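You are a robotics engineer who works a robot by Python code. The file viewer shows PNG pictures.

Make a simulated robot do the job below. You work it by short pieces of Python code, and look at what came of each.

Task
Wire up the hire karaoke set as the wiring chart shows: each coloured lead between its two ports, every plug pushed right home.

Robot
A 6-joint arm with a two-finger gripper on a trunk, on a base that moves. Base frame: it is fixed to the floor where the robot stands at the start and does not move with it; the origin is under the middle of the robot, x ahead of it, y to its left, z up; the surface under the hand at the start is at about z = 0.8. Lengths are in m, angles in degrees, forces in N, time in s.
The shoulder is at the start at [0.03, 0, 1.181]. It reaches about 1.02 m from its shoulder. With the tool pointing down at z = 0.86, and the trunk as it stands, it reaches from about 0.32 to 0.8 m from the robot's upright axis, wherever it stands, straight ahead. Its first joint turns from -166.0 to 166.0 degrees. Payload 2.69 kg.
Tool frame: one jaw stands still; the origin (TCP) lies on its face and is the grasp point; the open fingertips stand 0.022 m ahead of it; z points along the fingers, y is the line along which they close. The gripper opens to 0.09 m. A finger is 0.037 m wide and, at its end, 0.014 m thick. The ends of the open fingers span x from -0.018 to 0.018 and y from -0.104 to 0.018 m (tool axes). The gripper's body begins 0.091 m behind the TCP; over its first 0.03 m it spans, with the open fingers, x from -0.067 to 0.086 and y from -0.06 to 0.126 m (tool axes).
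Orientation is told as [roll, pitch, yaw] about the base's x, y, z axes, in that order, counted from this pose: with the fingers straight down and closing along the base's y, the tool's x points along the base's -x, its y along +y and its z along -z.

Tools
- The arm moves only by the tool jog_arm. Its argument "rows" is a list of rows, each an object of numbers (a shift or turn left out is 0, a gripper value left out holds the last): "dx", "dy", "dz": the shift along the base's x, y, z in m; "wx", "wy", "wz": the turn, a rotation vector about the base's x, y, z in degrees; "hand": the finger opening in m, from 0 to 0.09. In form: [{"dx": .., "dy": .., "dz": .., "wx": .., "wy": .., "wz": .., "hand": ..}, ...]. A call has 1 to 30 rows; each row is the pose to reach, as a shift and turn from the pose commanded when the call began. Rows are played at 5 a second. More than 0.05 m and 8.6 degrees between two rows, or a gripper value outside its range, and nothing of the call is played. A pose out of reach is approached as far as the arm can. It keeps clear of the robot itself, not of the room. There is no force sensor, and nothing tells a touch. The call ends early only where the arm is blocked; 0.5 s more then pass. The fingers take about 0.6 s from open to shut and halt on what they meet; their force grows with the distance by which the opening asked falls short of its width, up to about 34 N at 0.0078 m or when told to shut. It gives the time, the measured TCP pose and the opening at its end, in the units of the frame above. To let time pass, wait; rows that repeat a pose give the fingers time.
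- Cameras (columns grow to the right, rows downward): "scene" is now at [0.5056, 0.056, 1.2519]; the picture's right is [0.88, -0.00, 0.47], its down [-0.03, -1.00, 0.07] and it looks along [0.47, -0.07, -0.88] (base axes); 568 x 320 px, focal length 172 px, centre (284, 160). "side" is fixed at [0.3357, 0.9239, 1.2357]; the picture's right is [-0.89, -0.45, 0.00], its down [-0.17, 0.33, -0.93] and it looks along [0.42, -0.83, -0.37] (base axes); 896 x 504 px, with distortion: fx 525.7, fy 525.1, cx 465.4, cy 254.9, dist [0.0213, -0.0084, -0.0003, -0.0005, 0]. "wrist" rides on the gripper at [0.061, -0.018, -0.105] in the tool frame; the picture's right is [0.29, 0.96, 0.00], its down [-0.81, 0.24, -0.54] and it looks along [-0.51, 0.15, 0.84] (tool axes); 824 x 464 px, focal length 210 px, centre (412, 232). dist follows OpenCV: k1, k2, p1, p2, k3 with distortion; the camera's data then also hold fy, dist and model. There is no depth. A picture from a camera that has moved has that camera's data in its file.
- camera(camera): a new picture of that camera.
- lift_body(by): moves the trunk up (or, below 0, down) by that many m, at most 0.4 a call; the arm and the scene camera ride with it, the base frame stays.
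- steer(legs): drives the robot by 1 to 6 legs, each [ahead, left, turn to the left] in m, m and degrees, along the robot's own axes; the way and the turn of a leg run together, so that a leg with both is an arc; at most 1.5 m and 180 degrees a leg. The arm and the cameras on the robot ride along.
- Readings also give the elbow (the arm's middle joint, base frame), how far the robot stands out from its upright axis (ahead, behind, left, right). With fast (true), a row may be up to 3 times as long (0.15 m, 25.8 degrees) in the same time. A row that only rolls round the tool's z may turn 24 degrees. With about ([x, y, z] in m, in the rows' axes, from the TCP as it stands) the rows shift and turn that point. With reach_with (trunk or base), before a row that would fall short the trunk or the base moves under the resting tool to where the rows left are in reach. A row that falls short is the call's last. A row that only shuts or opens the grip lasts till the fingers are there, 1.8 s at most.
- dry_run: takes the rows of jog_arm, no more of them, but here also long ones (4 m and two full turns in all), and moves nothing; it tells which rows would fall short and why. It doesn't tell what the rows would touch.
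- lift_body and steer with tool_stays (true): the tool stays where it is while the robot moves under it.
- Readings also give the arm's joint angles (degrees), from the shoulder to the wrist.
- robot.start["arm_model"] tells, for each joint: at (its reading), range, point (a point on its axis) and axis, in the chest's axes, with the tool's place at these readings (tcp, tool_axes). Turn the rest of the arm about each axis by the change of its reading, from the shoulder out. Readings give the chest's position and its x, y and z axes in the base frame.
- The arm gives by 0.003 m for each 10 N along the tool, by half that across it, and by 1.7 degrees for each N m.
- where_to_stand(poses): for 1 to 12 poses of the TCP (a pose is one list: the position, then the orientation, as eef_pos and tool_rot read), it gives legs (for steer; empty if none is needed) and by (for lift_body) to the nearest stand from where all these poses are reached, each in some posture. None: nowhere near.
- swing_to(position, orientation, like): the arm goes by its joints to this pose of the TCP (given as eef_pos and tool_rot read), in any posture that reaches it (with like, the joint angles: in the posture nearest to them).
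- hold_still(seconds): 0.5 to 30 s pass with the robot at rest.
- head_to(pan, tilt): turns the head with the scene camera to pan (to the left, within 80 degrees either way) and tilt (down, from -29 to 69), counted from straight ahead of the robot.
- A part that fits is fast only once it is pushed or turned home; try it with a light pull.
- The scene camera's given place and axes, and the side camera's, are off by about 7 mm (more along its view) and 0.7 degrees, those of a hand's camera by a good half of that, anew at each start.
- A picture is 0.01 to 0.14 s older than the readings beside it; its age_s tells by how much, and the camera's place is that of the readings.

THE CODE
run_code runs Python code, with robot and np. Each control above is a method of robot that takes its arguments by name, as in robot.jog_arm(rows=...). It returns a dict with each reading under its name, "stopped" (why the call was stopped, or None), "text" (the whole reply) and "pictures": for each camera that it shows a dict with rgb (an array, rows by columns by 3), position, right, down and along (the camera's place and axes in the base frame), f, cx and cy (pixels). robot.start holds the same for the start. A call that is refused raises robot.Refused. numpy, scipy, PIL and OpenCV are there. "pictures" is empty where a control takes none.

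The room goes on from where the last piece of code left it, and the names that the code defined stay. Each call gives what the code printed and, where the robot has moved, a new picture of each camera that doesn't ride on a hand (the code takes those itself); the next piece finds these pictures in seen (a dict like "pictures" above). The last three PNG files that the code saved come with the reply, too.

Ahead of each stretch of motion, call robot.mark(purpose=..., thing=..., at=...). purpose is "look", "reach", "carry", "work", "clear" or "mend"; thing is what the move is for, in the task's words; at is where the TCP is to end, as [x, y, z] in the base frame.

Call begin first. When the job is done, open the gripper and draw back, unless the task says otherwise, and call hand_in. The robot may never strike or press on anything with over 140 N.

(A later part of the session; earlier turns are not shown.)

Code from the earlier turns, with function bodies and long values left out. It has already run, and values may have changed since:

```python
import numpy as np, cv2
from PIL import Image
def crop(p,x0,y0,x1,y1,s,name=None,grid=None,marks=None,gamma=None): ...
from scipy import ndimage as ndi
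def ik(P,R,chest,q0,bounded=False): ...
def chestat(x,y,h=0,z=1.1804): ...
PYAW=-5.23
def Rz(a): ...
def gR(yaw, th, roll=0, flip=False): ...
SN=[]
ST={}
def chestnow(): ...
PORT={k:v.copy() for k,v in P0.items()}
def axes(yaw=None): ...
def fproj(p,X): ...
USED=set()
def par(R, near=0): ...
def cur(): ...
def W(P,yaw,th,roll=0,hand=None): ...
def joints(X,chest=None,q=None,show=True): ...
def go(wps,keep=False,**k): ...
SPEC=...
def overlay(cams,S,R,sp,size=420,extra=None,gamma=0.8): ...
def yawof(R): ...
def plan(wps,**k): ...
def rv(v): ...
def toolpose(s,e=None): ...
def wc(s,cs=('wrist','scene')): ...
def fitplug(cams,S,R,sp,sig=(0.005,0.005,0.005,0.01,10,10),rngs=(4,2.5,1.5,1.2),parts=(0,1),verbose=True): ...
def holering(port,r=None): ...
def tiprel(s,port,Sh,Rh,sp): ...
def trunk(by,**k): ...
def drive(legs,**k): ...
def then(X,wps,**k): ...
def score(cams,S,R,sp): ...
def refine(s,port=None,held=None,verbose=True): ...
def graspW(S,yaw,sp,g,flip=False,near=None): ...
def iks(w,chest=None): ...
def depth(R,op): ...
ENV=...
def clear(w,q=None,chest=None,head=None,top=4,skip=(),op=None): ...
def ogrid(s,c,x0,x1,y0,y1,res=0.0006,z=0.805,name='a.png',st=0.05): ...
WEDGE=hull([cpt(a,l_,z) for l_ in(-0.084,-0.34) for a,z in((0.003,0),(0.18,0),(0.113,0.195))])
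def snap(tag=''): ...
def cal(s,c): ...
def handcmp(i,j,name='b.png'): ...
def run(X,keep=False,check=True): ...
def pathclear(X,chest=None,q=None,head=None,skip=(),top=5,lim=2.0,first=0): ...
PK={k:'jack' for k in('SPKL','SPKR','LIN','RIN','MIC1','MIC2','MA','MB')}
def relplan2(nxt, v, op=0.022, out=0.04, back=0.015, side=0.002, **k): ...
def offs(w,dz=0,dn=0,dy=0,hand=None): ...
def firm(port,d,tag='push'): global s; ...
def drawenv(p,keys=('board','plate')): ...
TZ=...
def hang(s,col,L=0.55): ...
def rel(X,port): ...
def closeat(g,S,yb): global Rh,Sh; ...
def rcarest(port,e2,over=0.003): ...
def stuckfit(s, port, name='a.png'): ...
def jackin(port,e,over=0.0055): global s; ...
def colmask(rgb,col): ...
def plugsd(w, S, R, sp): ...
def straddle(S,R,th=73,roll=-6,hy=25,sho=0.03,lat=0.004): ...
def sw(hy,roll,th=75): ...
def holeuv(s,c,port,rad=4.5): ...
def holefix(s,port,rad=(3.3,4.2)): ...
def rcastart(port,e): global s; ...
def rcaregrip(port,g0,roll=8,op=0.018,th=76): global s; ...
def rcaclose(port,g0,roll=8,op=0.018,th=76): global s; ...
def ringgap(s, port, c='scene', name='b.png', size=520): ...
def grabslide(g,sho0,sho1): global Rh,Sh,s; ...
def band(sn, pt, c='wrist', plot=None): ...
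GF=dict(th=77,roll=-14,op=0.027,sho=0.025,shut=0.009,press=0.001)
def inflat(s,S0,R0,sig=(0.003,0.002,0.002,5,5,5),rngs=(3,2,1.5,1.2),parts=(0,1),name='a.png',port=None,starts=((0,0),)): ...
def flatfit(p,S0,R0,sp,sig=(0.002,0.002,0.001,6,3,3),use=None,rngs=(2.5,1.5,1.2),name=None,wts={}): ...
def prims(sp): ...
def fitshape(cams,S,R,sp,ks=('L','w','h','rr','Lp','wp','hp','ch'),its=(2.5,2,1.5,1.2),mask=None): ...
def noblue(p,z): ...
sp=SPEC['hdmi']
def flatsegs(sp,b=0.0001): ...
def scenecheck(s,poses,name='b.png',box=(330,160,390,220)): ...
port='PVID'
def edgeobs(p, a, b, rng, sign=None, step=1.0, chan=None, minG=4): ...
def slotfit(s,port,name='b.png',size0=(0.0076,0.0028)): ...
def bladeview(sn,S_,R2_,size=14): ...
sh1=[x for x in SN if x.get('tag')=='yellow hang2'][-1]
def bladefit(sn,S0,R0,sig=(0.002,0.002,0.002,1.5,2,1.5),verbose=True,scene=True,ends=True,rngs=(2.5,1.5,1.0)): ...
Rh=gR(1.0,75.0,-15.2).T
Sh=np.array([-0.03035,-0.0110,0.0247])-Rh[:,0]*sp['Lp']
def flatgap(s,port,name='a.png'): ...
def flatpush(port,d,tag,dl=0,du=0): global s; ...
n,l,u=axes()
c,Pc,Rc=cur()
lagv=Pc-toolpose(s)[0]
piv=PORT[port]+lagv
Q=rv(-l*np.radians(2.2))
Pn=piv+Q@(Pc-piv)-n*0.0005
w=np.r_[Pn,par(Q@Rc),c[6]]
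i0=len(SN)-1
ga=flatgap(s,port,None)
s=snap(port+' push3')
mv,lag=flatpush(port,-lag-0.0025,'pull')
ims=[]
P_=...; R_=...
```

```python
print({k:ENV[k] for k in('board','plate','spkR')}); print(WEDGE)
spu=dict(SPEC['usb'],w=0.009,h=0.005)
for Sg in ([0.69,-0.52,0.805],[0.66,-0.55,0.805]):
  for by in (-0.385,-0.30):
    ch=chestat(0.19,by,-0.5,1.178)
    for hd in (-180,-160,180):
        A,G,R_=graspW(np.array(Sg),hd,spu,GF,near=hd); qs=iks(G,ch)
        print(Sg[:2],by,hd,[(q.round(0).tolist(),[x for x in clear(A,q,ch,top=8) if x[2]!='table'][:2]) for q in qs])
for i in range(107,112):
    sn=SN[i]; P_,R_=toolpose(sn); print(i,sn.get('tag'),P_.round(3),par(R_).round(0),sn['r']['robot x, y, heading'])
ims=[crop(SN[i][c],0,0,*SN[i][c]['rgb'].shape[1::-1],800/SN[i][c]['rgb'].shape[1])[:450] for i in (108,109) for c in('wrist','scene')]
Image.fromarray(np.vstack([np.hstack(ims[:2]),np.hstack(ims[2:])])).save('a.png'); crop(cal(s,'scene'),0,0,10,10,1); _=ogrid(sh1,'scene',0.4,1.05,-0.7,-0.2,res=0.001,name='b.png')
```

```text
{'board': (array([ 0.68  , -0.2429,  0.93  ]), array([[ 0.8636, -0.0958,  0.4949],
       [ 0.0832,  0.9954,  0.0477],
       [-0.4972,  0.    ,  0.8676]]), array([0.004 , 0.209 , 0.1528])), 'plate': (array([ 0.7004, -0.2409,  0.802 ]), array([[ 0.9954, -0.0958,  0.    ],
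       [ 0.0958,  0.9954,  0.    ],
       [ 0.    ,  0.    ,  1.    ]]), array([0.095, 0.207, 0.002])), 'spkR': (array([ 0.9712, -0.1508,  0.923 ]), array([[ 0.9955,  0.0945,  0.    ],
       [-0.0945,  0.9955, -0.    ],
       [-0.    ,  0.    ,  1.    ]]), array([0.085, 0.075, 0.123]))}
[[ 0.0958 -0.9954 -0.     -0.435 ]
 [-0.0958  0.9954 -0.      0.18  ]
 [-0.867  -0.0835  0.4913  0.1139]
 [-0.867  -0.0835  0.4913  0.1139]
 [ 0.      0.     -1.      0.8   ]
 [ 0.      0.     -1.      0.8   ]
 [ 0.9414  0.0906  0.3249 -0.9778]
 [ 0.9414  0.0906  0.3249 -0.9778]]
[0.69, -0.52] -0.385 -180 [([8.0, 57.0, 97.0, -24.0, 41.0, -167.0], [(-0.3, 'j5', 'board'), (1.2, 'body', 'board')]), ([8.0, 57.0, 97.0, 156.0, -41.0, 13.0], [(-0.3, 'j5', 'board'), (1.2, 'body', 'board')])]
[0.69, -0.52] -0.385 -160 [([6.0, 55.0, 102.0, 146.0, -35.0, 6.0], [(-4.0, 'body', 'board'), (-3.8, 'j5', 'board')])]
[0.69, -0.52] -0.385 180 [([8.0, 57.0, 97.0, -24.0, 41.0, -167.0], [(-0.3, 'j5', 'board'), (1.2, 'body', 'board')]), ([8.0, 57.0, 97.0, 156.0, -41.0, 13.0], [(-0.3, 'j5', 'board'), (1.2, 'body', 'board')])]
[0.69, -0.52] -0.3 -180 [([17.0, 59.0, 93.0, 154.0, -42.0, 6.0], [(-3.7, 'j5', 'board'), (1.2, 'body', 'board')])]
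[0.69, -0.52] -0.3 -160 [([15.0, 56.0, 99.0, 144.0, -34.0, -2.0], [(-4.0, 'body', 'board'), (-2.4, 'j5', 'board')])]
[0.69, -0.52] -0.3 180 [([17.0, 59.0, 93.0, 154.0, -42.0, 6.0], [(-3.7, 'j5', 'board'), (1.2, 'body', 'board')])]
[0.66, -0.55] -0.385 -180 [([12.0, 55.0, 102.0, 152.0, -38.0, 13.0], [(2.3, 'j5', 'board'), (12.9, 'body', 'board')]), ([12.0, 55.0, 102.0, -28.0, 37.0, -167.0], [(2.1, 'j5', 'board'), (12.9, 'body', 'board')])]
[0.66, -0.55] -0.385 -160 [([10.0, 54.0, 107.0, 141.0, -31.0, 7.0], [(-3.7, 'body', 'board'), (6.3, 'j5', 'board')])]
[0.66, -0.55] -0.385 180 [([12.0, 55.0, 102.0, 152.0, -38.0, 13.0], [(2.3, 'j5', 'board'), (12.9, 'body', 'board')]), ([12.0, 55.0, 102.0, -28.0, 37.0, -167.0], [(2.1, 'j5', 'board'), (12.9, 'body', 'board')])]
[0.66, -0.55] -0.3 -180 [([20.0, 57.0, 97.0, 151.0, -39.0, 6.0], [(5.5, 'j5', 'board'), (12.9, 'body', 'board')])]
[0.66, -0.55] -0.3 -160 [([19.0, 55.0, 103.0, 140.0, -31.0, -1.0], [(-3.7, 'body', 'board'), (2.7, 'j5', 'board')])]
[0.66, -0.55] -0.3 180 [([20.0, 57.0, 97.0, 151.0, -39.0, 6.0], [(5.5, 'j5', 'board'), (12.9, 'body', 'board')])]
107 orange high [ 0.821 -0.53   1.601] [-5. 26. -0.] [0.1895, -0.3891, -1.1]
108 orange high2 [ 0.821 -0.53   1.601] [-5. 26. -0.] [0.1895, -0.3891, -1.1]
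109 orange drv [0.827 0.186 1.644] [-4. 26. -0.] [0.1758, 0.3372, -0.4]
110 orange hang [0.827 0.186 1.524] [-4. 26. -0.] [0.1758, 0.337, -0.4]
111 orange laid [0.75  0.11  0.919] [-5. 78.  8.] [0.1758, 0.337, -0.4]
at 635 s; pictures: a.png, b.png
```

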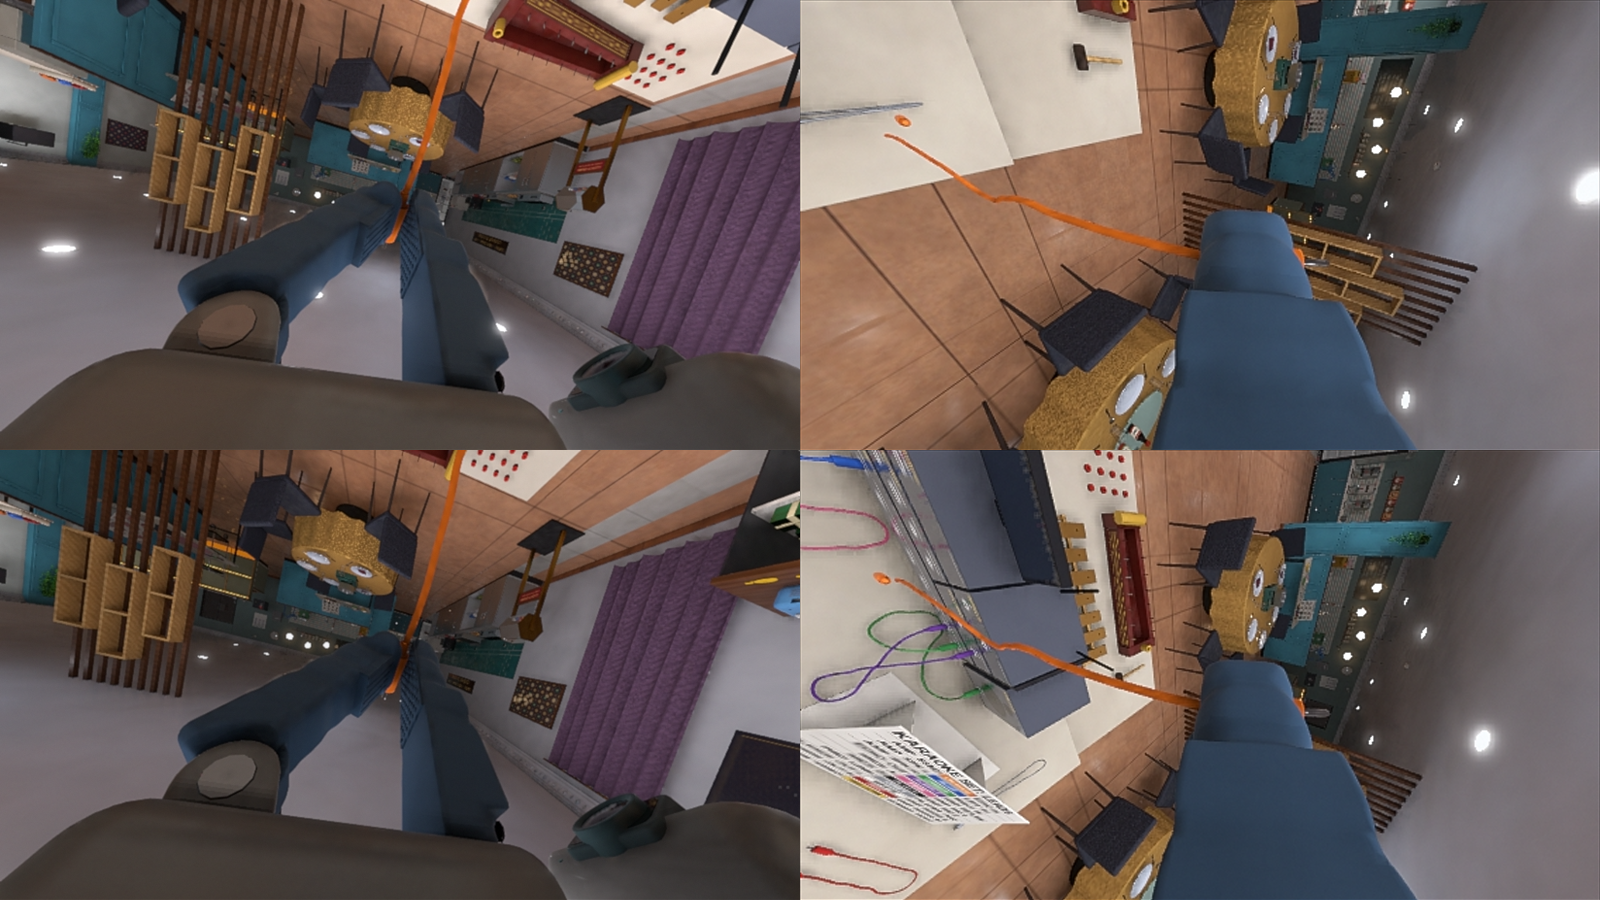

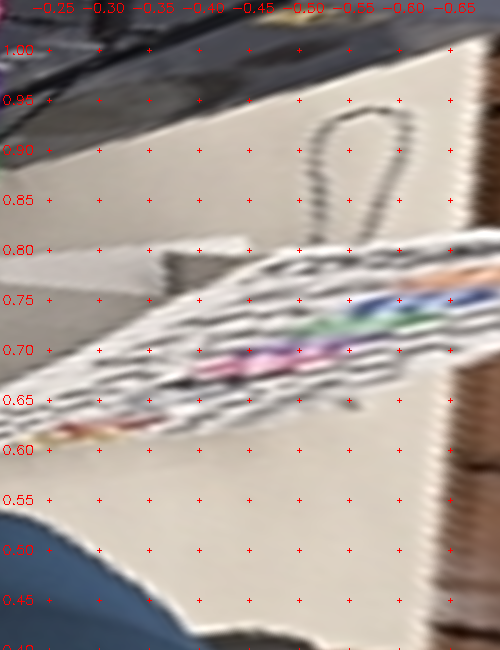

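```python
wlook=W([0.872,0.262,1.065],-4,76,-6,0.027)
X=relplan2([wlook],[0.14],op=0.026,out=0.03,back=0.012,w=40); ok=pathclear(X,first=4)
wtr=W([0.70,0.045,1.20],90,90,0,0.027); X2=then(X,[W([0.78,0.19,1.15],25,82,0),wtr],v=0.22,w=55)[len(X):]; print(pathclear(np.vstack([X,X2]),first=4))
if ok:
    robot.mark(purpose='clear',thing='yellow plug in PLAYER VIDEO',at=[float(v) for v in wlook[:3]])
    run(X); s=snap('PVID after'); refine(s); p=cal(s,'scene'); Image.fromarray(np.hstack([overlay([p],PORT['PVID'],Rz(PYAW),sp,600,extra=holering('PVID')),overlay([p],PORT['OUTL'],Rz(PYAW),SPEC['rca'],600,extra=holering('OUTL'))])).save('a.png')
```

```text
rows 9 ok True qmin [ -0.  37.  86.   8.  32. -14.] qmax [ 1. 48. 88. 25. 41. -2.] step [0. 3. 1. 6. 3. 4.] end [ 1. 37. 88.  8. 41. -2.] err 0.0
 clear [(13.3, 'fix', 'stack', 4), (15.4, 'fix', 'PVID', 4), (15.8, 'mov', 'stack', 4), (16.6, 'teal', 'stack', 4), (16.7, 'mov', 'OUTL', 4)]
rows 21 ok True qmin [  -0.   20.   86.    0.   32. -113.] qmax [23. 48. 94. 25. 67. -2.] step [ 3.  4.  2.  6.  4. 13.] end [  23.   20.   93.    0.   67. -113.] err 0.0
 clear [(13.3, 'fix', 'stack', 4), (15.4, 'fix', 'PVID', 4), (15.8, 'mov', 'stack', 4), (16.6, 'teal', 'stack', 4), (16.7, 'mov', 'OUTL', 4)]
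True
t 636.7 P [0.8706, 0.2608, 1.0666] err(n,l,u) mm [-1.3 -1.3  1.6] ang err [ 0.2 -0.3 -0.1] w 0.0262 q [ 1. 37. 88.  8. 40. -2.] chest z 1.1778
 rings wPPAD:42/0.30 sPPAD:42/0.18 sSVID:38/0.23 e [ 0.6  1.1 -0.4] [-0.01 -0.01 -0.  ] dport [0. 0. 0.]
at 637 s; pictures: scene, side, a.png
```

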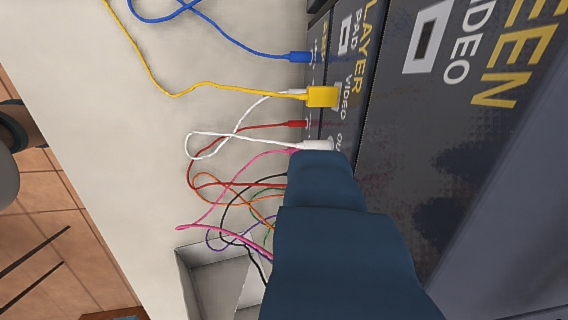

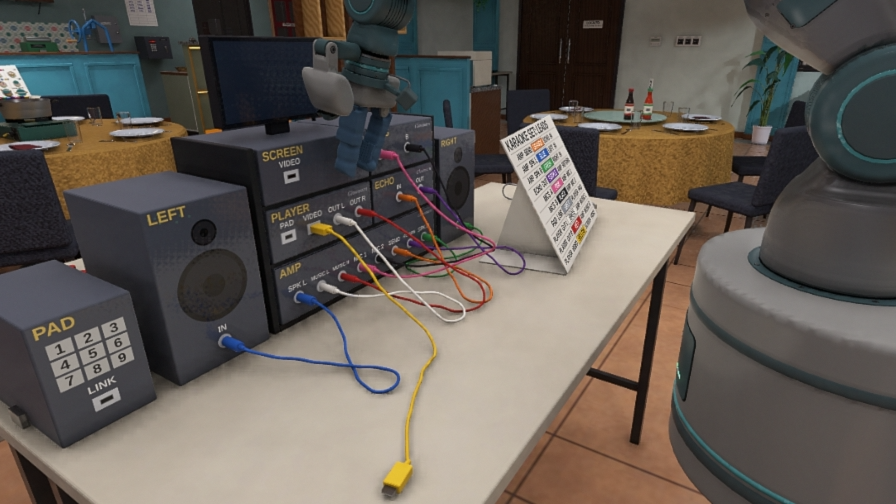

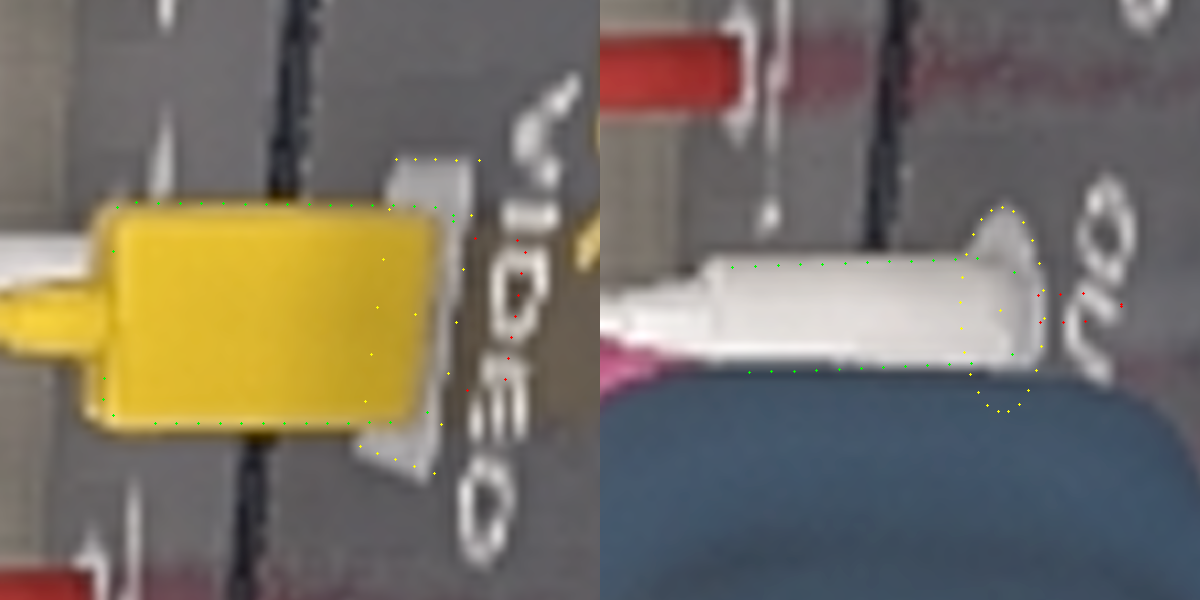

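```python
def topgap(s,port,c='scene',name='a.png'):
    n,l,u=axes(); p=cal(s,c); q=SPEC[PK[port]]; t=np.arange(-0.036,0.006,0.00005); vals=[]
    for y in np.linspace(-0.007,0.007,9):
        uv=fproj(p,PORT[port]+l*y+u*q['h']+n*t[:,None]); vals.append(np.stack([ndi.map_coordinates(p['rgb'][...,k].astype(float),[uv[:,1],uv[:,0]],order=3) for k in range(3)],1))
    v=np.mean(vals,0); d=PORT[port]-p['position']; k=-(d@n)/(d@u)
    import matplotlib; matplotlib.use('Agg'); import matplotlib.pyplot as plt
    return t,v,k
t=np.arange(-0.036,0.006,0.00025); p=cal(s,'scene'); q=sp
def prof(p,port,ys,z,t):
    vals=[]
    for y in ys:
        uv=fproj(p,PORT[port]+l*y+u*z+n*t[:,None]); vals.append(np.stack([ndi.map_coordinates(p['rgb'][...,k].astype(float),[uv[:,1],uv[:,0]],order=3) for k in range(3)],1))
    return np.mean(vals,0)
d=PORT['PVID']-p['position']; k=-(d@n)/(d@u); print('slope',k,d@n,d@u,'frame top at',(0.0092-q['h'])*k*1000,'frame bottom at',(-0.0092-q['h'])*k*1000)
t=np.arange(-0.010,0.005,0.0005)
print('centre'); v=prof(p,'PVID',np.linspace(-0.006,0.006,9),q['h'],t); print(np.c_[t*1000,v].round(1))
print('frame left of plug'); v=prof(p,'PVID',np.linspace(0.0115,0.0125,3),q['h'],t); print(np.c_[t*1000,v].round(1))
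t=np.arange(-0.036,-0.026,0.0005); print('rear'); v=prof(p,'PVID',[-0.007,-0.006,0.0065,0.0075],q['h'],t); print(np.c_[t*1000,v].round(1))
```

```text
slope 0.4573545409785792 0.0842125069306004 -0.1841295961562227 frame top at 1.5550054393271695 frame bottom at -6.860318114678687
centre
[[-10.  187.  148.2  25.1]
 [ -9.5 185.2 146.7  24.6]
 [ -9.  183.6 145.2  24.1]
 [ -8.5 182.2 143.9  23.7]
 [ -8.  181.1 143.1  23.5]
 [ -7.5 180.4 142.6  23.6]
 [ -7.  179.8 142.3  23.8]
 [ -6.5 179.1 141.8  23.8]
 [ -6.  178.5 141.3  23.7]
 [ -5.5 178.3 141.2  24.1]
 [ -5.  178.4 141.4  25. ]
 [ -4.5 178.1 141.1  26. ]
 [ -4.  176.6 139.8  27.1]
 [ -3.5 173.8 137.7  29.4]
 [ -3.  170.  135.1  34.1]
 [ -2.5 164.5 131.8  41.8]
 [ -2.  155.9 126.6  51.2]
 [ -1.5 143.6 118.8  60.5]
 [ -1.  131.8 112.1  71.1]
 [ -0.5 128.8 114.   88.1]
 [  0.  136.6 125.7 111.1]
 [  0.5 141.1 132.6 124.6]
 [  1.  124.  116.6 111. ]
 [  1.5  91.   83.7  77.8]
 [  2.   66.9  59.2  51.6]
 [  2.5  63.2  54.8  45.5]
 [  3.   68.   59.   48.4]
 [  3.5  68.3  58.8  47.6]
 [  4.   68.8  59.3  48.1]
 [  4.5  86.3  77.2  66.3]]
frame left of plug
[[-10.   75.   71.1  70.7]
 [ -9.5  75.6  71.7  71.9]
 [ -9.   74.4  70.3  71.4]
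 [ -8.5  68.3  64.6  65.9]
 [ -8.   66.   62.9  63.7]
 [ -7.5  81.5  78.6  78.9]
 [ -7.  111.1 108.2 108.2]
 [ -6.5 137.1 133.9 134. ]
 [ -6.  150.2 146.6 147. ]
 [ -5.5 152.4 149.  149.5]
 [ -5.  149.3 146.4 146.9]
 [ -4.5 146.4 144.  144.4]
 [ -4.  146.3 143.9 144.3]
 [ -3.5 147.  144.4 144.9]
 [ -3.  147.4 144.5 145.1]
 [ -2.5 147.8 144.8 145.3]
 [ -2.  148.3 145.4 145.7]
 [ -1.5 147.7 144.7 145.1]
 [ -1.  146.  142.7 143.6]
 [ -0.5 150.4 146.9 148.3]
 [  0.  166.3 163.  164.4]
 [  0.5 173.4 170.4 171.7]
 [  1.  143.7 140.9 142.5]
 [  1.5  92.9  90.3  92.4]
 [  2.   63.5  61.4  63.9]
 [  2.5  64.2  62.5  65.2]
 [  3.   71.8  70.2  73.3]
 [  3.5  73.9  72.   75.7]
 [  4.   74.1  72.   76.1]
 [  4.5  75.5  73.4  77.6]]
rear
[[-36.  117.3 104.4  86.4]
 [-35.5 131.8 113.4  82.7]
 [-35.  151.4 127.2  80.7]
 [-34.5 168.9 139.3  75.4]
 [-34.  175.7 141.4  60.4]
 [-33.5 178.1 140.3  43.5]
 [-33.  193.5 153.1  41.9]
 [-32.5 219.4 177.3  53.9]
 [-32.  233.8 190.4  57.6]
 [-31.5 229.8 185.6  46.6]
 [-31.  223.  178.4  35.6]
 [-30.5 222.8 178.   33.1]
 [-30.  225.  179.9  34.4]
 [-29.5 225.6 180.1  34.9]
 [-29.  224.8 179.1  34.4]
 [-28.5 223.8 178.1  33.8]
 [-28.  223.4 177.7  33.6]
 [-27.5 223.9 178.   34. ]
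 [-27.  224.3 178.2  34.3]
 [-26.5 223.7 177.8  34. ]]
at 637 s; pictures: none, as the robot has not moved
```

```python
X=plan([W([0.78,0.19,1.15],25,82,0),wtr],v=0.22,w=55)
ok=pathclear(X); q_end=joints(X,show=False)[1][-1]
for by in np.arange(0.25,-0.40,-0.08):
    w=wtr.copy(); w[1]+=by-0.2565; print(round(by,2),clear(w,q_end,chestat(0.18,by,-0.3,1.178),top=2))
if ok:
    robot.mark(purpose='reach',thing='first plug of the grey lead',at=[0.70,-0.59,1.20])
    run(X); drive([[0.016,-0.636,0]]); s=snap('grey far')
    a=ogrid(s,'wrist',0.45,1.0,-0.7,-0.35,res=0.0006,name=None); b=ogrid(s,'scene',0.45,1.0,-0.7,-0.35,res=0.0006,name=None); Image.fromarray(np.hstack([a,b])).save('a.png'); Image.fromarray(s['wrist']['rgb']).save('c.png')
```

```text
rows 12 ok True qmin [   1.   20.   88.    0.   40. -113.] qmax [23. 37. 94.  9. 67. -2.] step [ 3.  4.  2.  1.  4. 13.] end [  23.   20.   92.    0.   67. -113.] err 0.0
 clear [(36.6, 'fix', 'stack', 0), (37.1, 'mov', 'stack', 0), (66.9, 'mov', 'MA', 2), (82.9, 'body', 'stack', 0), (84.5, 'head', 'stack', 0)]
0.25 [(125.0, 'body', 'wedge'), (125.6, 'cam', 'wedge')]
0.17 [(86.8, 'mov', 'wedge'), (89.5, 'fix', 'wedge')]
0.09 [(79.6, 'mov', 'wedge'), (96.1, 'fix', 'wedge')]
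0.01 [(78.4, 'mov', 'wedge'), (102.8, 'fix', 'wedge')]
-0.07 [(79.3, 'mov', 'wedge'), (109.5, 'fix', 'wedge')]
-0.15 [(78.5, 'mov', 'wedge'), (116.2, 'fix', 'wedge')]
-0.23 [(83.3, 'mov', 'wedge'), (122.6, 'mov', 'board')]
-0.31 [(131.6, 'body', 'wedge'), (133.2, 'fix', 'wedge')]
-0.39 [(186.2, 'teal', 'wedge'), (188.7, 'mov', 'board')]
t 640.1 P [0.7015, 0.046, 1.1992] err(n,l,u) mm [ 1.4  1.1 -0.8] ang err [-0.1  0.   0.2] w 0.0262 q [  23.   20.   93.    0.   67. -113.] chest z 1.1775
t 644.0 P [0.7207, -0.5902, 1.1996] rot [-0.2, 0.1, 90.6] w 0.0262 q [22.8, 19.9, 0.0, 92.6, 0.0, 67.1, -113.0] base [0.1912, -0.3861, 0.1] chest z 1.1779 stopped None
at 644 s; pictures: scene, side, a.png, c.png
```

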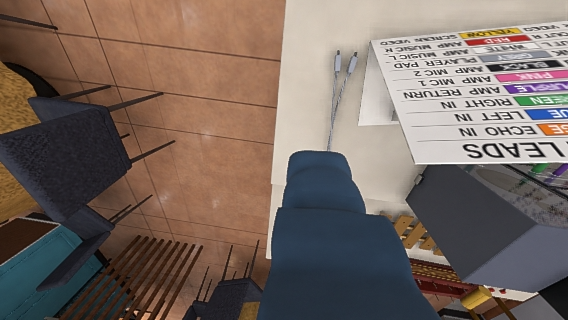

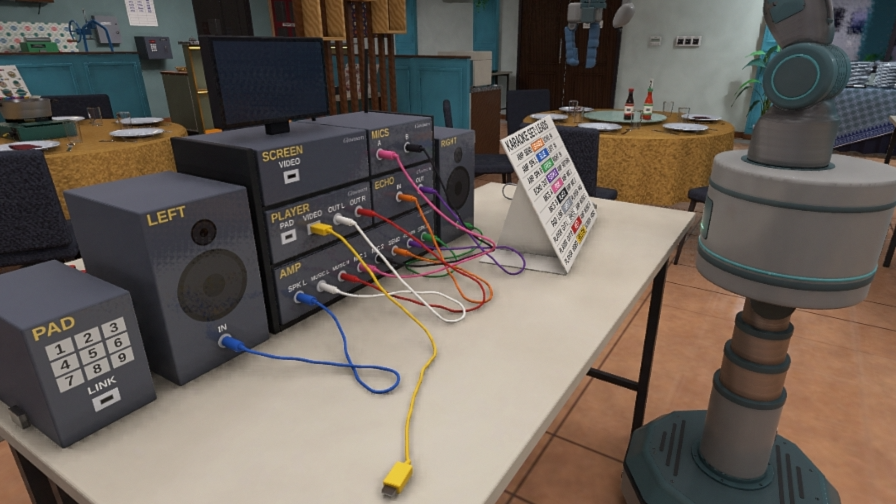

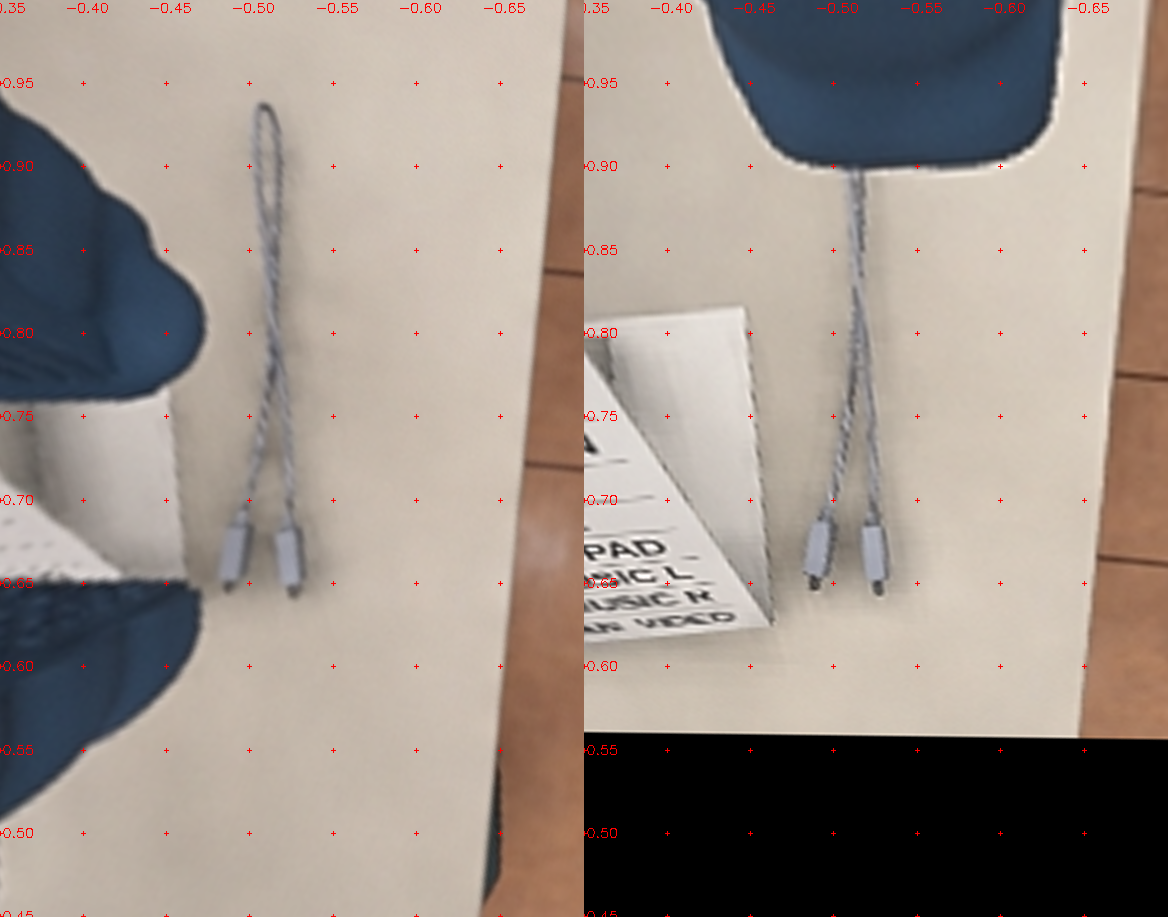

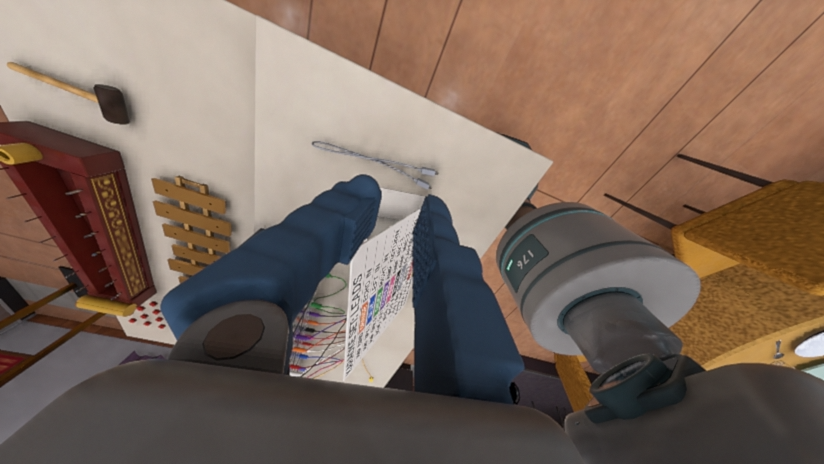

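```python
SPEC['usb'].update(rr=0.0015,ch=0.0006); sp=SPEC['usb']
pw_,ps_=cal(s,'wrist'),cal(s,'scene')
Image.fromarray(np.hstack([crop(pw_,405,155,450,200,12,grid=10),crop(ps_,322,40,367,85,12,grid=10)])).save('a.png')
ch=chestnow(); Sg=np.array([0.649,-0.526,0.809])
def edgeW(S,yaw,th,roll,sho,op,z=None,gap=0.002,hh=None):
    R=gR(yaw,th,roll); a,l,u=axes(yaw); fx,mv=depth(R,op); z=TZ+max(fx,mv)+0.0015 if z is None else z
    P=np.array([S[0],S[1],z])-a*sho; top=np.array([S[0],S[1],TZ+2*sp['w']])+l*sp['h']; bot=top-[0,0,2*sp['w']-0.004]
    t=max(((top-P)@R[:,1]),((bot-P)@R[:,1]))+gap; P=P+l*t/(l@R[:,1]); return W(P,yaw,th,roll,op)
for yaw,th,roll in ((183,98,-8),(178,98,-8),(175,100,-8),(178,95,-10),(172,95,-6),(180,105,-8),(183,102,-10)):
    w=edgeW(Sg,yaw,th,roll,0.02,0.017); qs=[q for q in iks(w,ch) if q[4]>0]
    q,e_=ik(w[:3],gR(*w[3:6]),ch,np.array([10,50,100,-20,30,-165.]))
    print(yaw,th,roll,w[:3].round(3),q.round(0),[x for x in clear(w,q,ch,top=9) if x[2]!='table'][:4])
```

```text
183 98 -8 [ 0.669 -0.531  0.826] [  16.   48.  122.  -94.    5. -106.] [(7.6, 'body', 'board'), (14.4, 'mov', 'board'), (23.8, 'cam', 'board'), (38.6, 'mov', 'plate')]
178 98 -8 [ 0.669 -0.533  0.826] [  16.   48.  122.  -86.    6. -109.] [(8.4, 'body', 'board'), (14.5, 'mov', 'board'), (31.3, 'cam', 'board'), (39.6, 'mov', 'plate')]
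175 100 -8 [ 0.668 -0.534  0.826] [  16.   48.  123. -111.    6.  -81.] [(10.0, 'body', 'board'), (15.4, 'mov', 'board'), (34.0, 'cam', 'board'), (40.4, 'mov', 'plate')]
178 95 -10 [ 0.669 -0.533  0.825] [  14.   49.  120.  -64.   10. -129.] [(4.3, 'body', 'board'), (11.4, 'mov', 'board'), (28.6, 'cam', 'board'), (39.1, 'mov', 'plate')]
172 95 -6 [ 0.668 -0.535  0.825] [  16.   48.  119.  -39.    8. -150.] [(12.8, 'body', 'board'), (19.1, 'mov', 'board'), (41.6, 'mov', 'plate'), (46.1, 'cam', 'board')]
180 105 -8 [ 0.669 -0.532  0.827] [  17.   48.  126.   16.  -11. -214.] [(14.8, 'body', 'board'), (17.3, 'mov', 'board'), (24.2, 'cam', 'board'), (39.3, 'mov', 'plate')]
183 102 -10 [ 0.669 -0.53   0.826] [  16.   48.  125.   37.   -9. -236.] [(10.5, 'body', 'board'), (13.6, 'mov', 'board'), (16.6, 'cam', 'board'), (38.2, 'mov', 'plate')]
at 644 s; pictures: a.png
```

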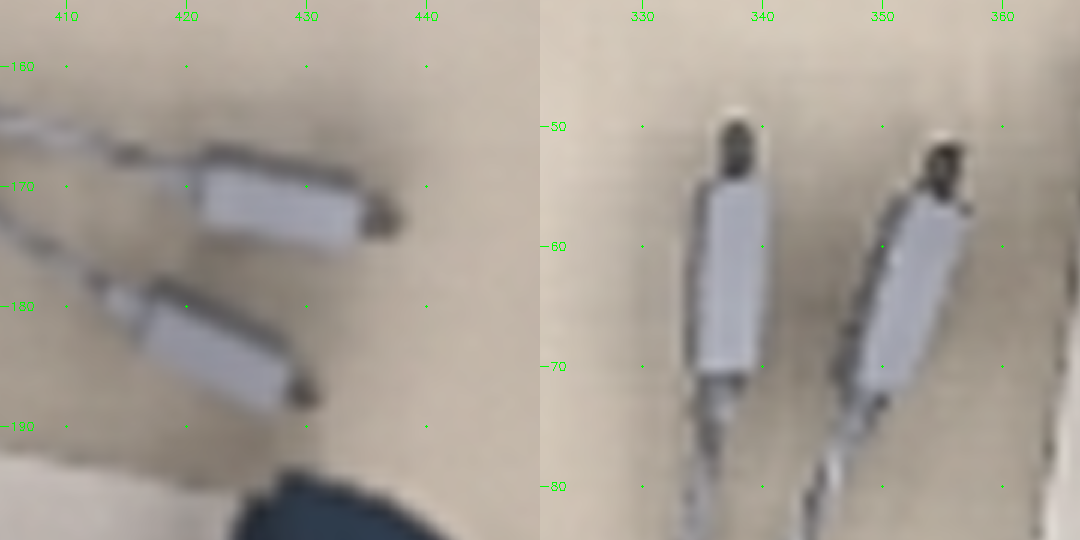

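```python
for z in (1.03,1.08,1.12):
    ch=chestat(0.1935,-0.385,0.1,z); print('chest',z)
    for nm,w in (('pick',edgeW(Sg,-177,88,3,0.02,0.017)),('drop',W([0.575,-0.555,0.83],-135,88,35,0.017)),('flat',W([0.59,-0.555,0.824],-135,76,-14,0.026)),('flat2',W([0.59,-0.555,0.824],-115,76,-14,0.026)),('hang',W([0.55,-0.52,1.44],-66,56,-3,0.018))):
        print('  ',nm,[(q.round(0).tolist(),[x for x in clear(w,q,ch,top=9) if x[2]!='table'][:2]) for q in iks(w,ch) if q[4]>0])
    ch=chestat(0.19,0.46,0,z)
    for nm,w in (('hang',W([0.55,0.33,1.44],-66,56,-3,0.018)),('lay',W([0.74,0.63,1.39],-66,56,-3,0.018)),('lay2',W([0.74,0.63,1.39],-55,45,-3,0.018)),('PPAD',W([0.909,0.36,0.974],-5,75,-14,0.018)),('LINK',W([0.935,0.655,0.854],-5,75,-14,0.018)),('SVID',W([0.907,0.34,1.067],-5,75,-14,0.018)),('Y',W([0.585,0.555,0.824],90,76,-14,0.026))):
        print('  ',nm,[(q.round(0).tolist()) for q in iks(w,ch) if q[4]>0])
```

```text
chest 1.03
   pick [([19.0, 32.0, 115.0, 3.0, 36.0, 155.0], [(24.1, 'body', 'board'), (28.6, 'mov', 'board')])]
   drop [([30.0, 40.0, 107.0, 7.0, 68.0, 100.0], [(76.5, 'cam', 'board'), (88.5, 'fix', 'board')])]
   flat [([14.0, 25.0, 134.0, -50.0, 25.0, 169.0], [(32.0, 'cam', 'board'), (56.7, 'cam', 'wedge')])]
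   flat2 [([16.0, 23.0, 138.0, -65.0, 18.0, 164.0], [(59.9, 'cam', 'board'), (67.6, 'head', 'board')])]
   hang []
   hang []
   lay []
   lay2 [[-36.0, 20.0, 51.0, -46.0, 102.0, 79.0]]
   PPAD [[14.0, 39.0, 76.0, 20.0, 53.0, -17.0]]
   LINK [[-13.0, 50.0, 75.0, 14.0, 37.0, 10.0]]
   SVID [[15.0, 36.0, 66.0, 18.0, 66.0, -14.0]]
   Y [[-5.0, 29.0, 126.0, 24.0, 41.0, -103.0]]
chest 1.08
   pick [([19.0, 38.0, 115.0, 4.0, 30.0, 154.0], [(24.1, 'body', 'board'), (28.6, 'mov', 'board')])]
   drop [([30.0, 45.0, 107.0, 8.0, 62.0, 99.0], [(76.5, 'cam', 'board'), (88.5, 'fix', 'board')])]
   flat []
   flat2 [([16.0, 31.0, 138.0, -91.0, 16.0, -170.0], [(59.9, 'cam', 'board'), (67.6, 'head', 'board')])]
   hang [([4.0, -16.0, 88.0, -28.0, 89.0, 59.0], [(362.5, 'fix', 'wedge'), (368.4, 'head', 'wedge')])]
   hang [[3.0, -16.0, 88.0, -29.0, 89.0, 60.0]]
   lay [[-32.0, 23.0, 50.0, -36.0, 106.0, 88.0]]
   lay2 [[-36.0, 17.0, 64.0, -45.0, 95.0, 86.0]]
   PPAD [[14.0, 42.0, 79.0, 21.0, 48.0, -19.0]]
   LINK [[-13.0, 55.0, 75.0, 16.0, 33.0, 8.0]]
   SVID [[15.0, 38.0, 72.0, 19.0, 59.0, -16.0]]
   Y [[-5.0, 35.0, 126.0, 27.0, 35.0, -108.0]]
chest 1.12
   pick [([19.0, 43.0, 115.0, 5.0, 26.0, 153.0], [(24.1, 'body', 'board'), (28.6, 'mov', 'board')])]
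   drop [([30.0, 50.0, 106.0, 8.0, 59.0, 98.0], [(76.5, 'cam', 'board'), (88.5, 'fix', 'board')])]
   flat [([14.0, 39.0, 132.0, -78.0, 20.0, -160.0], [(32.0, 'cam', 'board'), (56.7, 'cam', 'wedge')])]
   flat2 [([16.0, 38.0, 137.0, -110.0, 17.0, -150.0], [(59.9, 'cam', 'board'), (67.6, 'head', 'board')])]
   hang [([4.0, -18.0, 96.0, -28.0, 83.0, 62.0], [(362.5, 'fix', 'wedge'), (368.4, 'head', 'wedge')])]
   hang [[3.0, -18.0, 96.0, -29.0, 84.0, 63.0]]
   lay [[-32.0, 20.0, 60.0, -35.0, 100.0, 93.0]]
   lay2 [[-36.0, 15.0, 72.0, -45.0, 90.0, 91.0]]
   PPAD [[14.0, 45.0, 80.0, 23.0, 44.0, -22.0]]
   LINK [[-13.0, 58.0, 75.0, 17.0, 30.0, 6.0]]
   SVID [[15.0, 40.0, 75.0, 20.0, 55.0, -18.0]]
   Y [[-5.0, 41.0, 125.0, 31.0, 31.0, -112.0]]
at 644 s; pictures: none, as the robot has not moved
```

```python
C,Rb,hb=ENV['board']; K=np.array([C+Rb@(hb*[-1,j,k]) for j,k in((-1,-1),(1,-1),(1,1),(-1,1))]); print(K.round(3))
ims=[]
for c,box in(('scene',(340,10,568,190)),('wrist',(320,170,460,390))):
    p=cal(s,c); sc=700/(box[3]-box[1]); im=np.ascontiguousarray(crop(p,*box,sc)); uv=fproj(p,np.vstack([np.linspace(K[i],K[(i+1)%4],20) for i in range(4)]))
    for q in uv: cv2.circle(im,(int((q[0]-box[0]+0.5)*sc),int((q[1]-box[1]+0.5)*sc)),2,(0,255,0),-1)
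    ims.append(cv2.resize(im,(im.shape[1],700)))
Image.fromarray(np.hstack(ims)).save('a.png')
def tryp(nm,w,ch,q0):
    q,e_=ik(w[:3],gR(*w[3:6]),ch,np.array(q0,float)); print('  ',nm,w[3:6],q.round(0),'e%.1f'%e_,[x for x in clear(w,q,ch,top=12) if x[2]!='table'][:3]); return q
for z in (1.178,1.10):
    ch=chestat(0.1935,-0.385,0.1,z); print(z)
    for yaw,th,roll in((172,90,-4),(168,90,-3),(165,90,-2),(160,90,0),(172,93,-4)): tryp('pick',edgeW(Sg,yaw,th,roll,0.02,0.02),ch,[17,48,118,-15,15,-165])
    for P in ([0.53,-0.57],[0.56,-0.58]):
        for yaw in (150,125):
            tryp('drop',W([*P,0.83],yaw,85,-38,0.018),ch,[10,50,110,-40,50,-130]); tryp('flat',W([*P,0.824],yaw,76,-14,0.026),ch,[15,50,115,-20,30,-150])
```

```text
[[ 0.621 -0.459  0.799]
 [ 0.581 -0.042  0.799]
 [ 0.732 -0.028  1.065]
 [ 0.772 -0.444  1.065]]
1.178
   pick [172.  90.  -4.] [  17.   50.  116.  -16.   15. -173.] e0.0 [(16.6, 'body', 'board'), (21.8, 'mov', 'board'), (39.0, 'mov', 'plate')]
   pick [168.  90.  -3.] [  17.   50.  115.  -12.   15. -174.] e0.0 [(20.3, 'body', 'board'), (24.2, 'mov', 'board'), (40.4, 'mov', 'plate')]
   pick [165.  90.  -2.] [  18.   50.  115.   -8.   15. -176.] e0.0 [(23.3, 'body', 'board'), (26.4, 'mov', 'board'), (41.4, 'mov', 'plate')]
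   pick [160.  90.   0.] [  19.   50.  115.   -0.   15. -179.] e0.0 [(27.9, 'body', 'board'), (31.0, 'mov', 'board'), (43.2, 'mov', 'plate')]
   pick [172.  93.  -4.] [  17.   49.  118.  -20.   10. -170.] e0.0 [(16.8, 'body', 'board'), (22.0, 'mov', 'board'), (39.2, 'mov', 'plate')]
   drop [150.  85. -38.] [  10.   54.  124.  -59.   40. -100.] e0.0 [(48.6, 'body', 'board'), (52.2, 'j5', 'board'), (69.0, 'mov', 'board')]
   flat [150.  76. -14.] [  23.   49.  123.  -28.   26. -144.] e0.0 [(89.0, 'body', 'board'), (92.4, 'mov', 'board'), (95.4, 'mov', 'plate')]
   drop [125.  85. -38.] [  15.   55.  115.  -35.   46. -105.] e0.0 [(46.9, 'j5', 'board'), (50.6, 'body', 'board'), (71.5, 'mov', 'board')]
   flat [125.  76. -14.] [  27.   50.  121.  -11.   29. -140.] e0.0 [(94.4, 'mov', 'board'), (98.1, 'mov', 'plate'), (99.1, 'body', 'board')]
   drop [150.  85. -38.] [  11.   54.  119.  -55.   42. -106.] e0.0 [(34.8, 'body', 'board'), (37.2, 'j5', 'board'), (59.1, 'mov', 'board')]
   flat [150.  76. -14.] [  23.   51.  118.  -24.   30. -148.] e0.0 [(82.0, 'body', 'board'), (86.5, 'mov', 'board'), (89.4, 'mov', 'plate')]
   drop [125.  85. -38.] [  15.   56.  110.  -33.   49. -109.] e0.0 [(23.8, 'j5', 'board'), (41.8, 'body', 'board'), (66.9, 'fore', 'board')]
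   flat [125.  76. -14.] [  27.   51.  115.  -10.   33. -141.] e0.0 [(88.2, 'mov', 'board'), (90.6, 'body', 'board'), (91.6, 'mov', 'plate')]
1.1
   pick [172.  90.  -4.] [  17.   39.  118.  -10.   23. -179.] e0.0 [(16.6, 'body', 'board'), (21.8, 'mov', 'board'), (39.0, 'mov', 'plate')]
   pick [168.  90.  -3.] [  17.   39.  118.   -8.   23. -178.] e0.0 [(20.3, 'body', 'board'), (24.2, 'mov', 'board'), (40.4, 'mov', 'plate')]
   pick [165.  90.  -2.] [  18.   39.  118.   -5.   23. -178.] e0.0 [(23.3, 'body', 'board'), (26.4, 'mov', 'board'), (41.4, 'mov', 'plate')]
   pick [160.  90.   0.] [  19.   39.  118.   -0.   23. -179.] e0.0 [(27.9, 'body', 'board'), (31.0, 'mov', 'board'), (43.2, 'mov', 'plate')]
   pick [172.  93.  -4.] [  17.   38.  120.  -11.   18. -178.] e0.0 [(16.8, 'body', 'board'), (22.0, 'mov', 'board'), (39.2, 'mov', 'plate')]
   drop [150.  85. -38.] [  10.   42.  128.  -52.   44. -110.] e0.0 [(48.6, 'body', 'board'), (57.2, 'j5', 'board'), (69.0, 'mov', 'board')]
   flat [150.  76. -14.] [  23.   38.  126.  -22.   34. -152.] e0.0 [(89.0, 'body', 'board'), (92.4, 'mov', 'board'), (95.4, 'mov', 'plate')]
   drop [125.  85. -38.] [  15.   44.  119.  -32.   52. -110.] e0.0 [(43.5, 'j5', 'board'), (50.6, 'body', 'board'), (71.5, 'mov', 'board')]
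   flat [125.  76. -14.] [  27.   39.  124.   -9.   37. -142.] e0.0 [(94.4, 'mov', 'board'), (98.1, 'mov', 'plate'), (99.1, 'body', 'board')]
   drop [150.  85. -38.] [  11.   43.  123.  -49.   46. -114.] e0.0 [(34.8, 'body', 'board'), (42.3, 'j5', 'board'), (59.1, 'mov', 'board')]
   flat [150.  76. -14.] [  23.   40.  121.  -20.   37. -154.] e0.0 [(82.0, 'body', 'board'), (86.5, 'mov', 'board'), (89.4, 'mov', 'plate')]
   drop [125.  85. -38.] [  15.   46.  113.  -31.   55. -113.] e0.0 [(22.4, 'j5', 'board'), (41.8, 'body', 'board'), (67.6, 'mov', 'board')]
   flat [125.  76. -14.] [  27.   41.  118.   -8.   41. -143.] e0.0 [(88.2, 'mov', 'board'), (90.6, 'body', 'board'), (91.6, 'mov', 'plate')]
at 644 s; pictures: a.png
```

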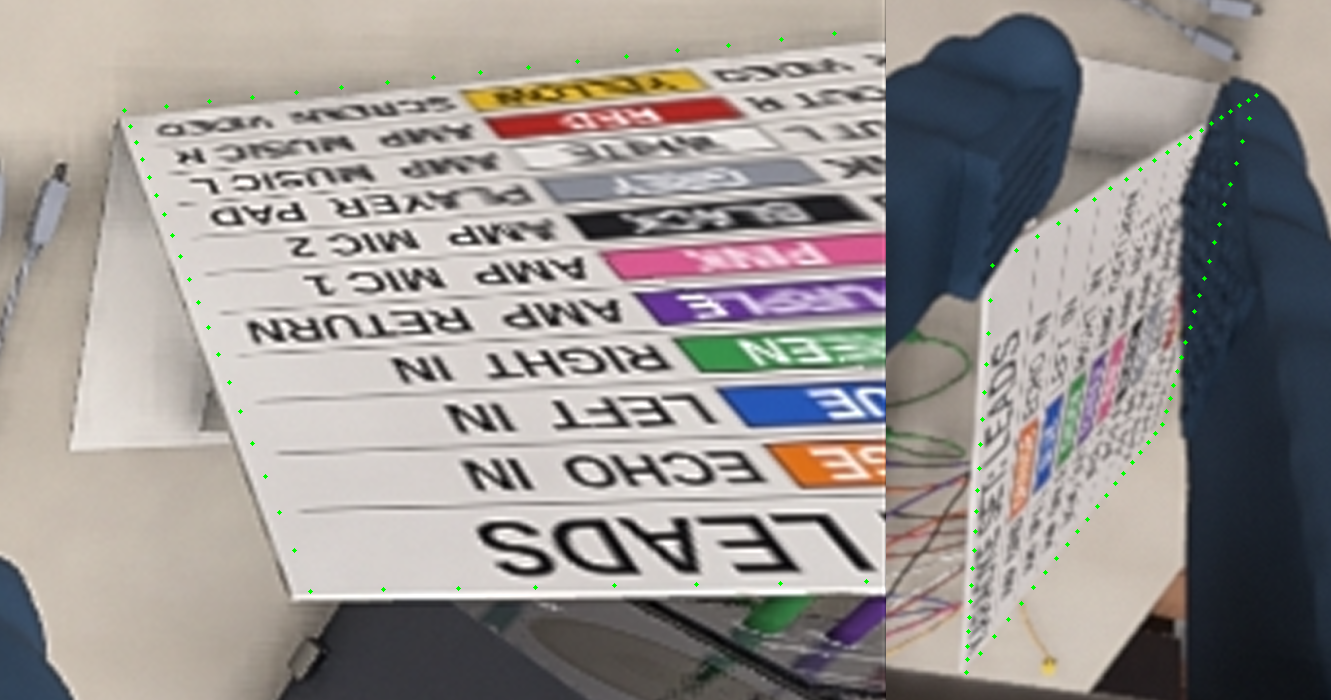

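```python
C,Rb,hb=ENV['board']; ENV['board']=(C+Rb[:,1]*-0.002,Rb,hb+[0.001,0.002,0.002])
robot.mark(purpose='reach',thing='first plug of the grey lead',at=[0.67,-0.535,0.86])
trunk(-0.08)
pw=edgeW(Sg,-176,88,2,0.02,0.016); pw[2]+=0.04; pw[1]-=0.004
X=plan([W([0.67,-0.61,1.09],0,89,0,0.02),W([0.665,-0.59,1.0],-100,88,2,0.016),W([0.668,-0.55,0.91],-168,88,2,0.016),pw],v=[0.2,0.2,0.15,0.1],w=75)
if pathclear(X): run(X)
s=snap('grey1 pre'); Image.fromarray(s['wrist']['rgb']).save('c.png')
```

```text
t 645.5 P [0.7184, -0.5881, 1.1198] rot [-0.2, 0.1, 90.6] w 0.0262 q [22.8, 19.9, 0.0, 92.5, 0.0, 67.2, -113.1] base [0.1911, -0.3859, 0.1] chest z 1.0988 stopped None
rows 22 ok True qmin [  20.   17.   92.   -3.   32. -113.] qmax [ 27.  35. 115.   2.  67. 155.] step [ 1.  2.  2.  1.  3. 16.] end [ 20.  35. 115.   2.  32. 155.] err 0.0
 clear [(27.1, 'body', 'board', 21), (31.4, 'mov', 'board', 21), (41.3, 'fix', 'table', 21), (44.4, 'cam', 'board', 17), (49.5, 'mov', 'table', 21)]
t 650.2 P [0.6716, -0.5383, 0.8637] err(n,l,u) mm [ 2.3 -1.8 -0.4] ang err [-0.1  0.1  0.3] w 0.0164 q [ 20.  35. 115.   2.  32. 154.] chest z 1.0988
at 650 s; pictures: scene, side, c.png
```

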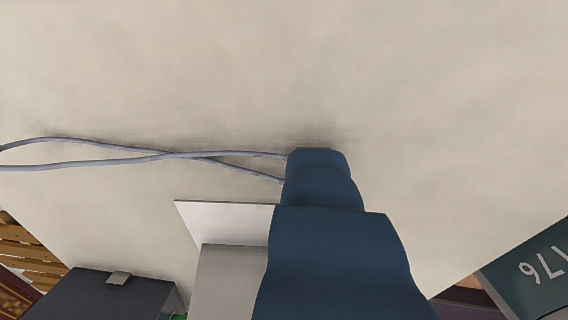

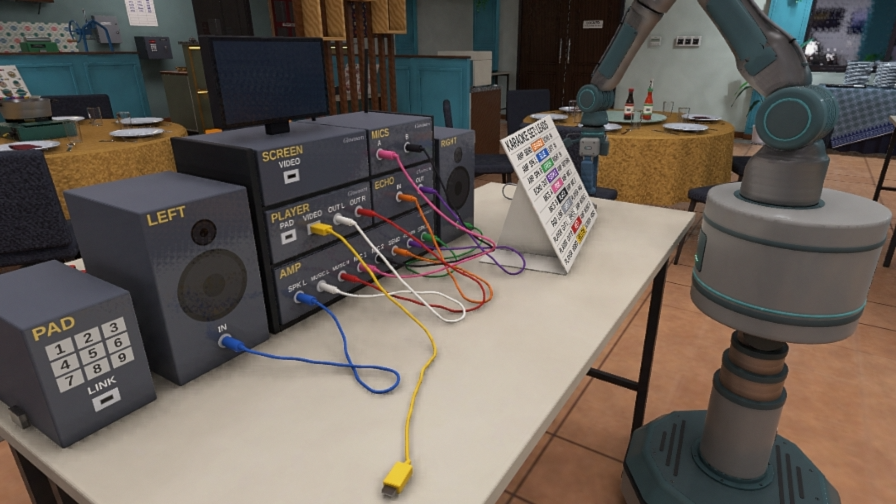

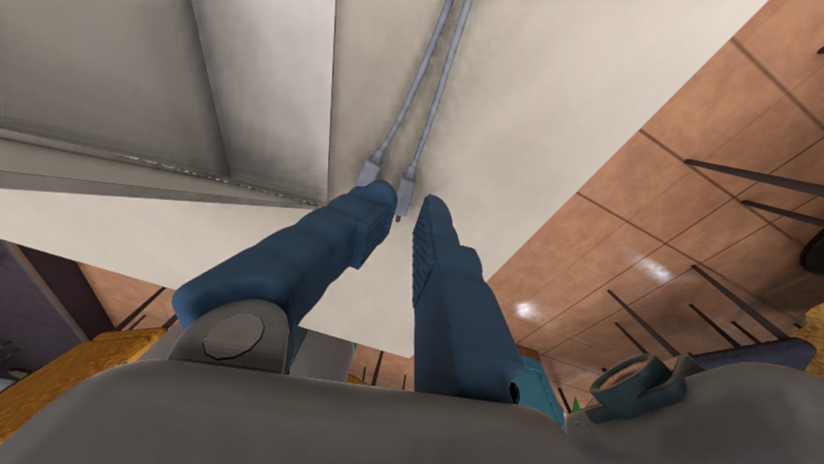

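```python
sG=s; sF=[x for x in SN if x.get('tag')=='grey far'][-1]
Redge=lambda yaw:Rz(yaw)@rv([np.pi/2,0,0])
spu=dict(sp,L=0.031,w=0.009,h=0.0055,Lp=0.011,wp=0.006,hp=0.0023)
cs=wc(s); out=[]
for dx in(-0.004,0,0.004):
    for dy in(-0.003,0,0.003):
        Sn,Rn=fitplug(cs,np.array([0.650+dx,-0.526+dy,0.809]),Redge(-176),spu,sig=(0.006,0.0005,0.006,1,10,1),verbose=False); out.append((score(cs,Sn,Rn,spu),Sn,Rn))
out.sort(key=lambda b:-b[0]); SA,RA=out[0][1:]; print([(round(float(o[0]),1),o[1].round(4),round(yawof(o[2]),1)) for o in out[:4]])
Image.fromarray(overlay(cs+wc(sF),SA,RA,spu,380)).save('a.png')
ims=[]
for i in (103,104,105):
    for c in('wrist','scene'):
        p=cal(SN[i],c); uv=fproj(p,np.array([[0.72,-0.495,0.805]]))[0]; ims.append(cv2.resize(crop(p,uv[0]-45,uv[1]-45,uv[0]+45,uv[1]+45,5),(450,450)))
Image.fromarray(np.vstack([np.hstack(ims[0::2]),np.hstack(ims[1::2])])).save('b.png')
```

```text
[(11.8, array([ 0.6544, -0.5266,  0.8091]), np.float64(-173.8)), (11.6, array([ 0.6544, -0.5266,  0.8091]), np.float64(-173.8)), (11.0, array([ 0.6543, -0.5264,  0.8089]), np.float64(-174.3)), (10.7, array([ 0.6544, -0.5263,  0.8089]), np.float64(-174.5))]
at 650 s; pictures: a.png, b.png
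```

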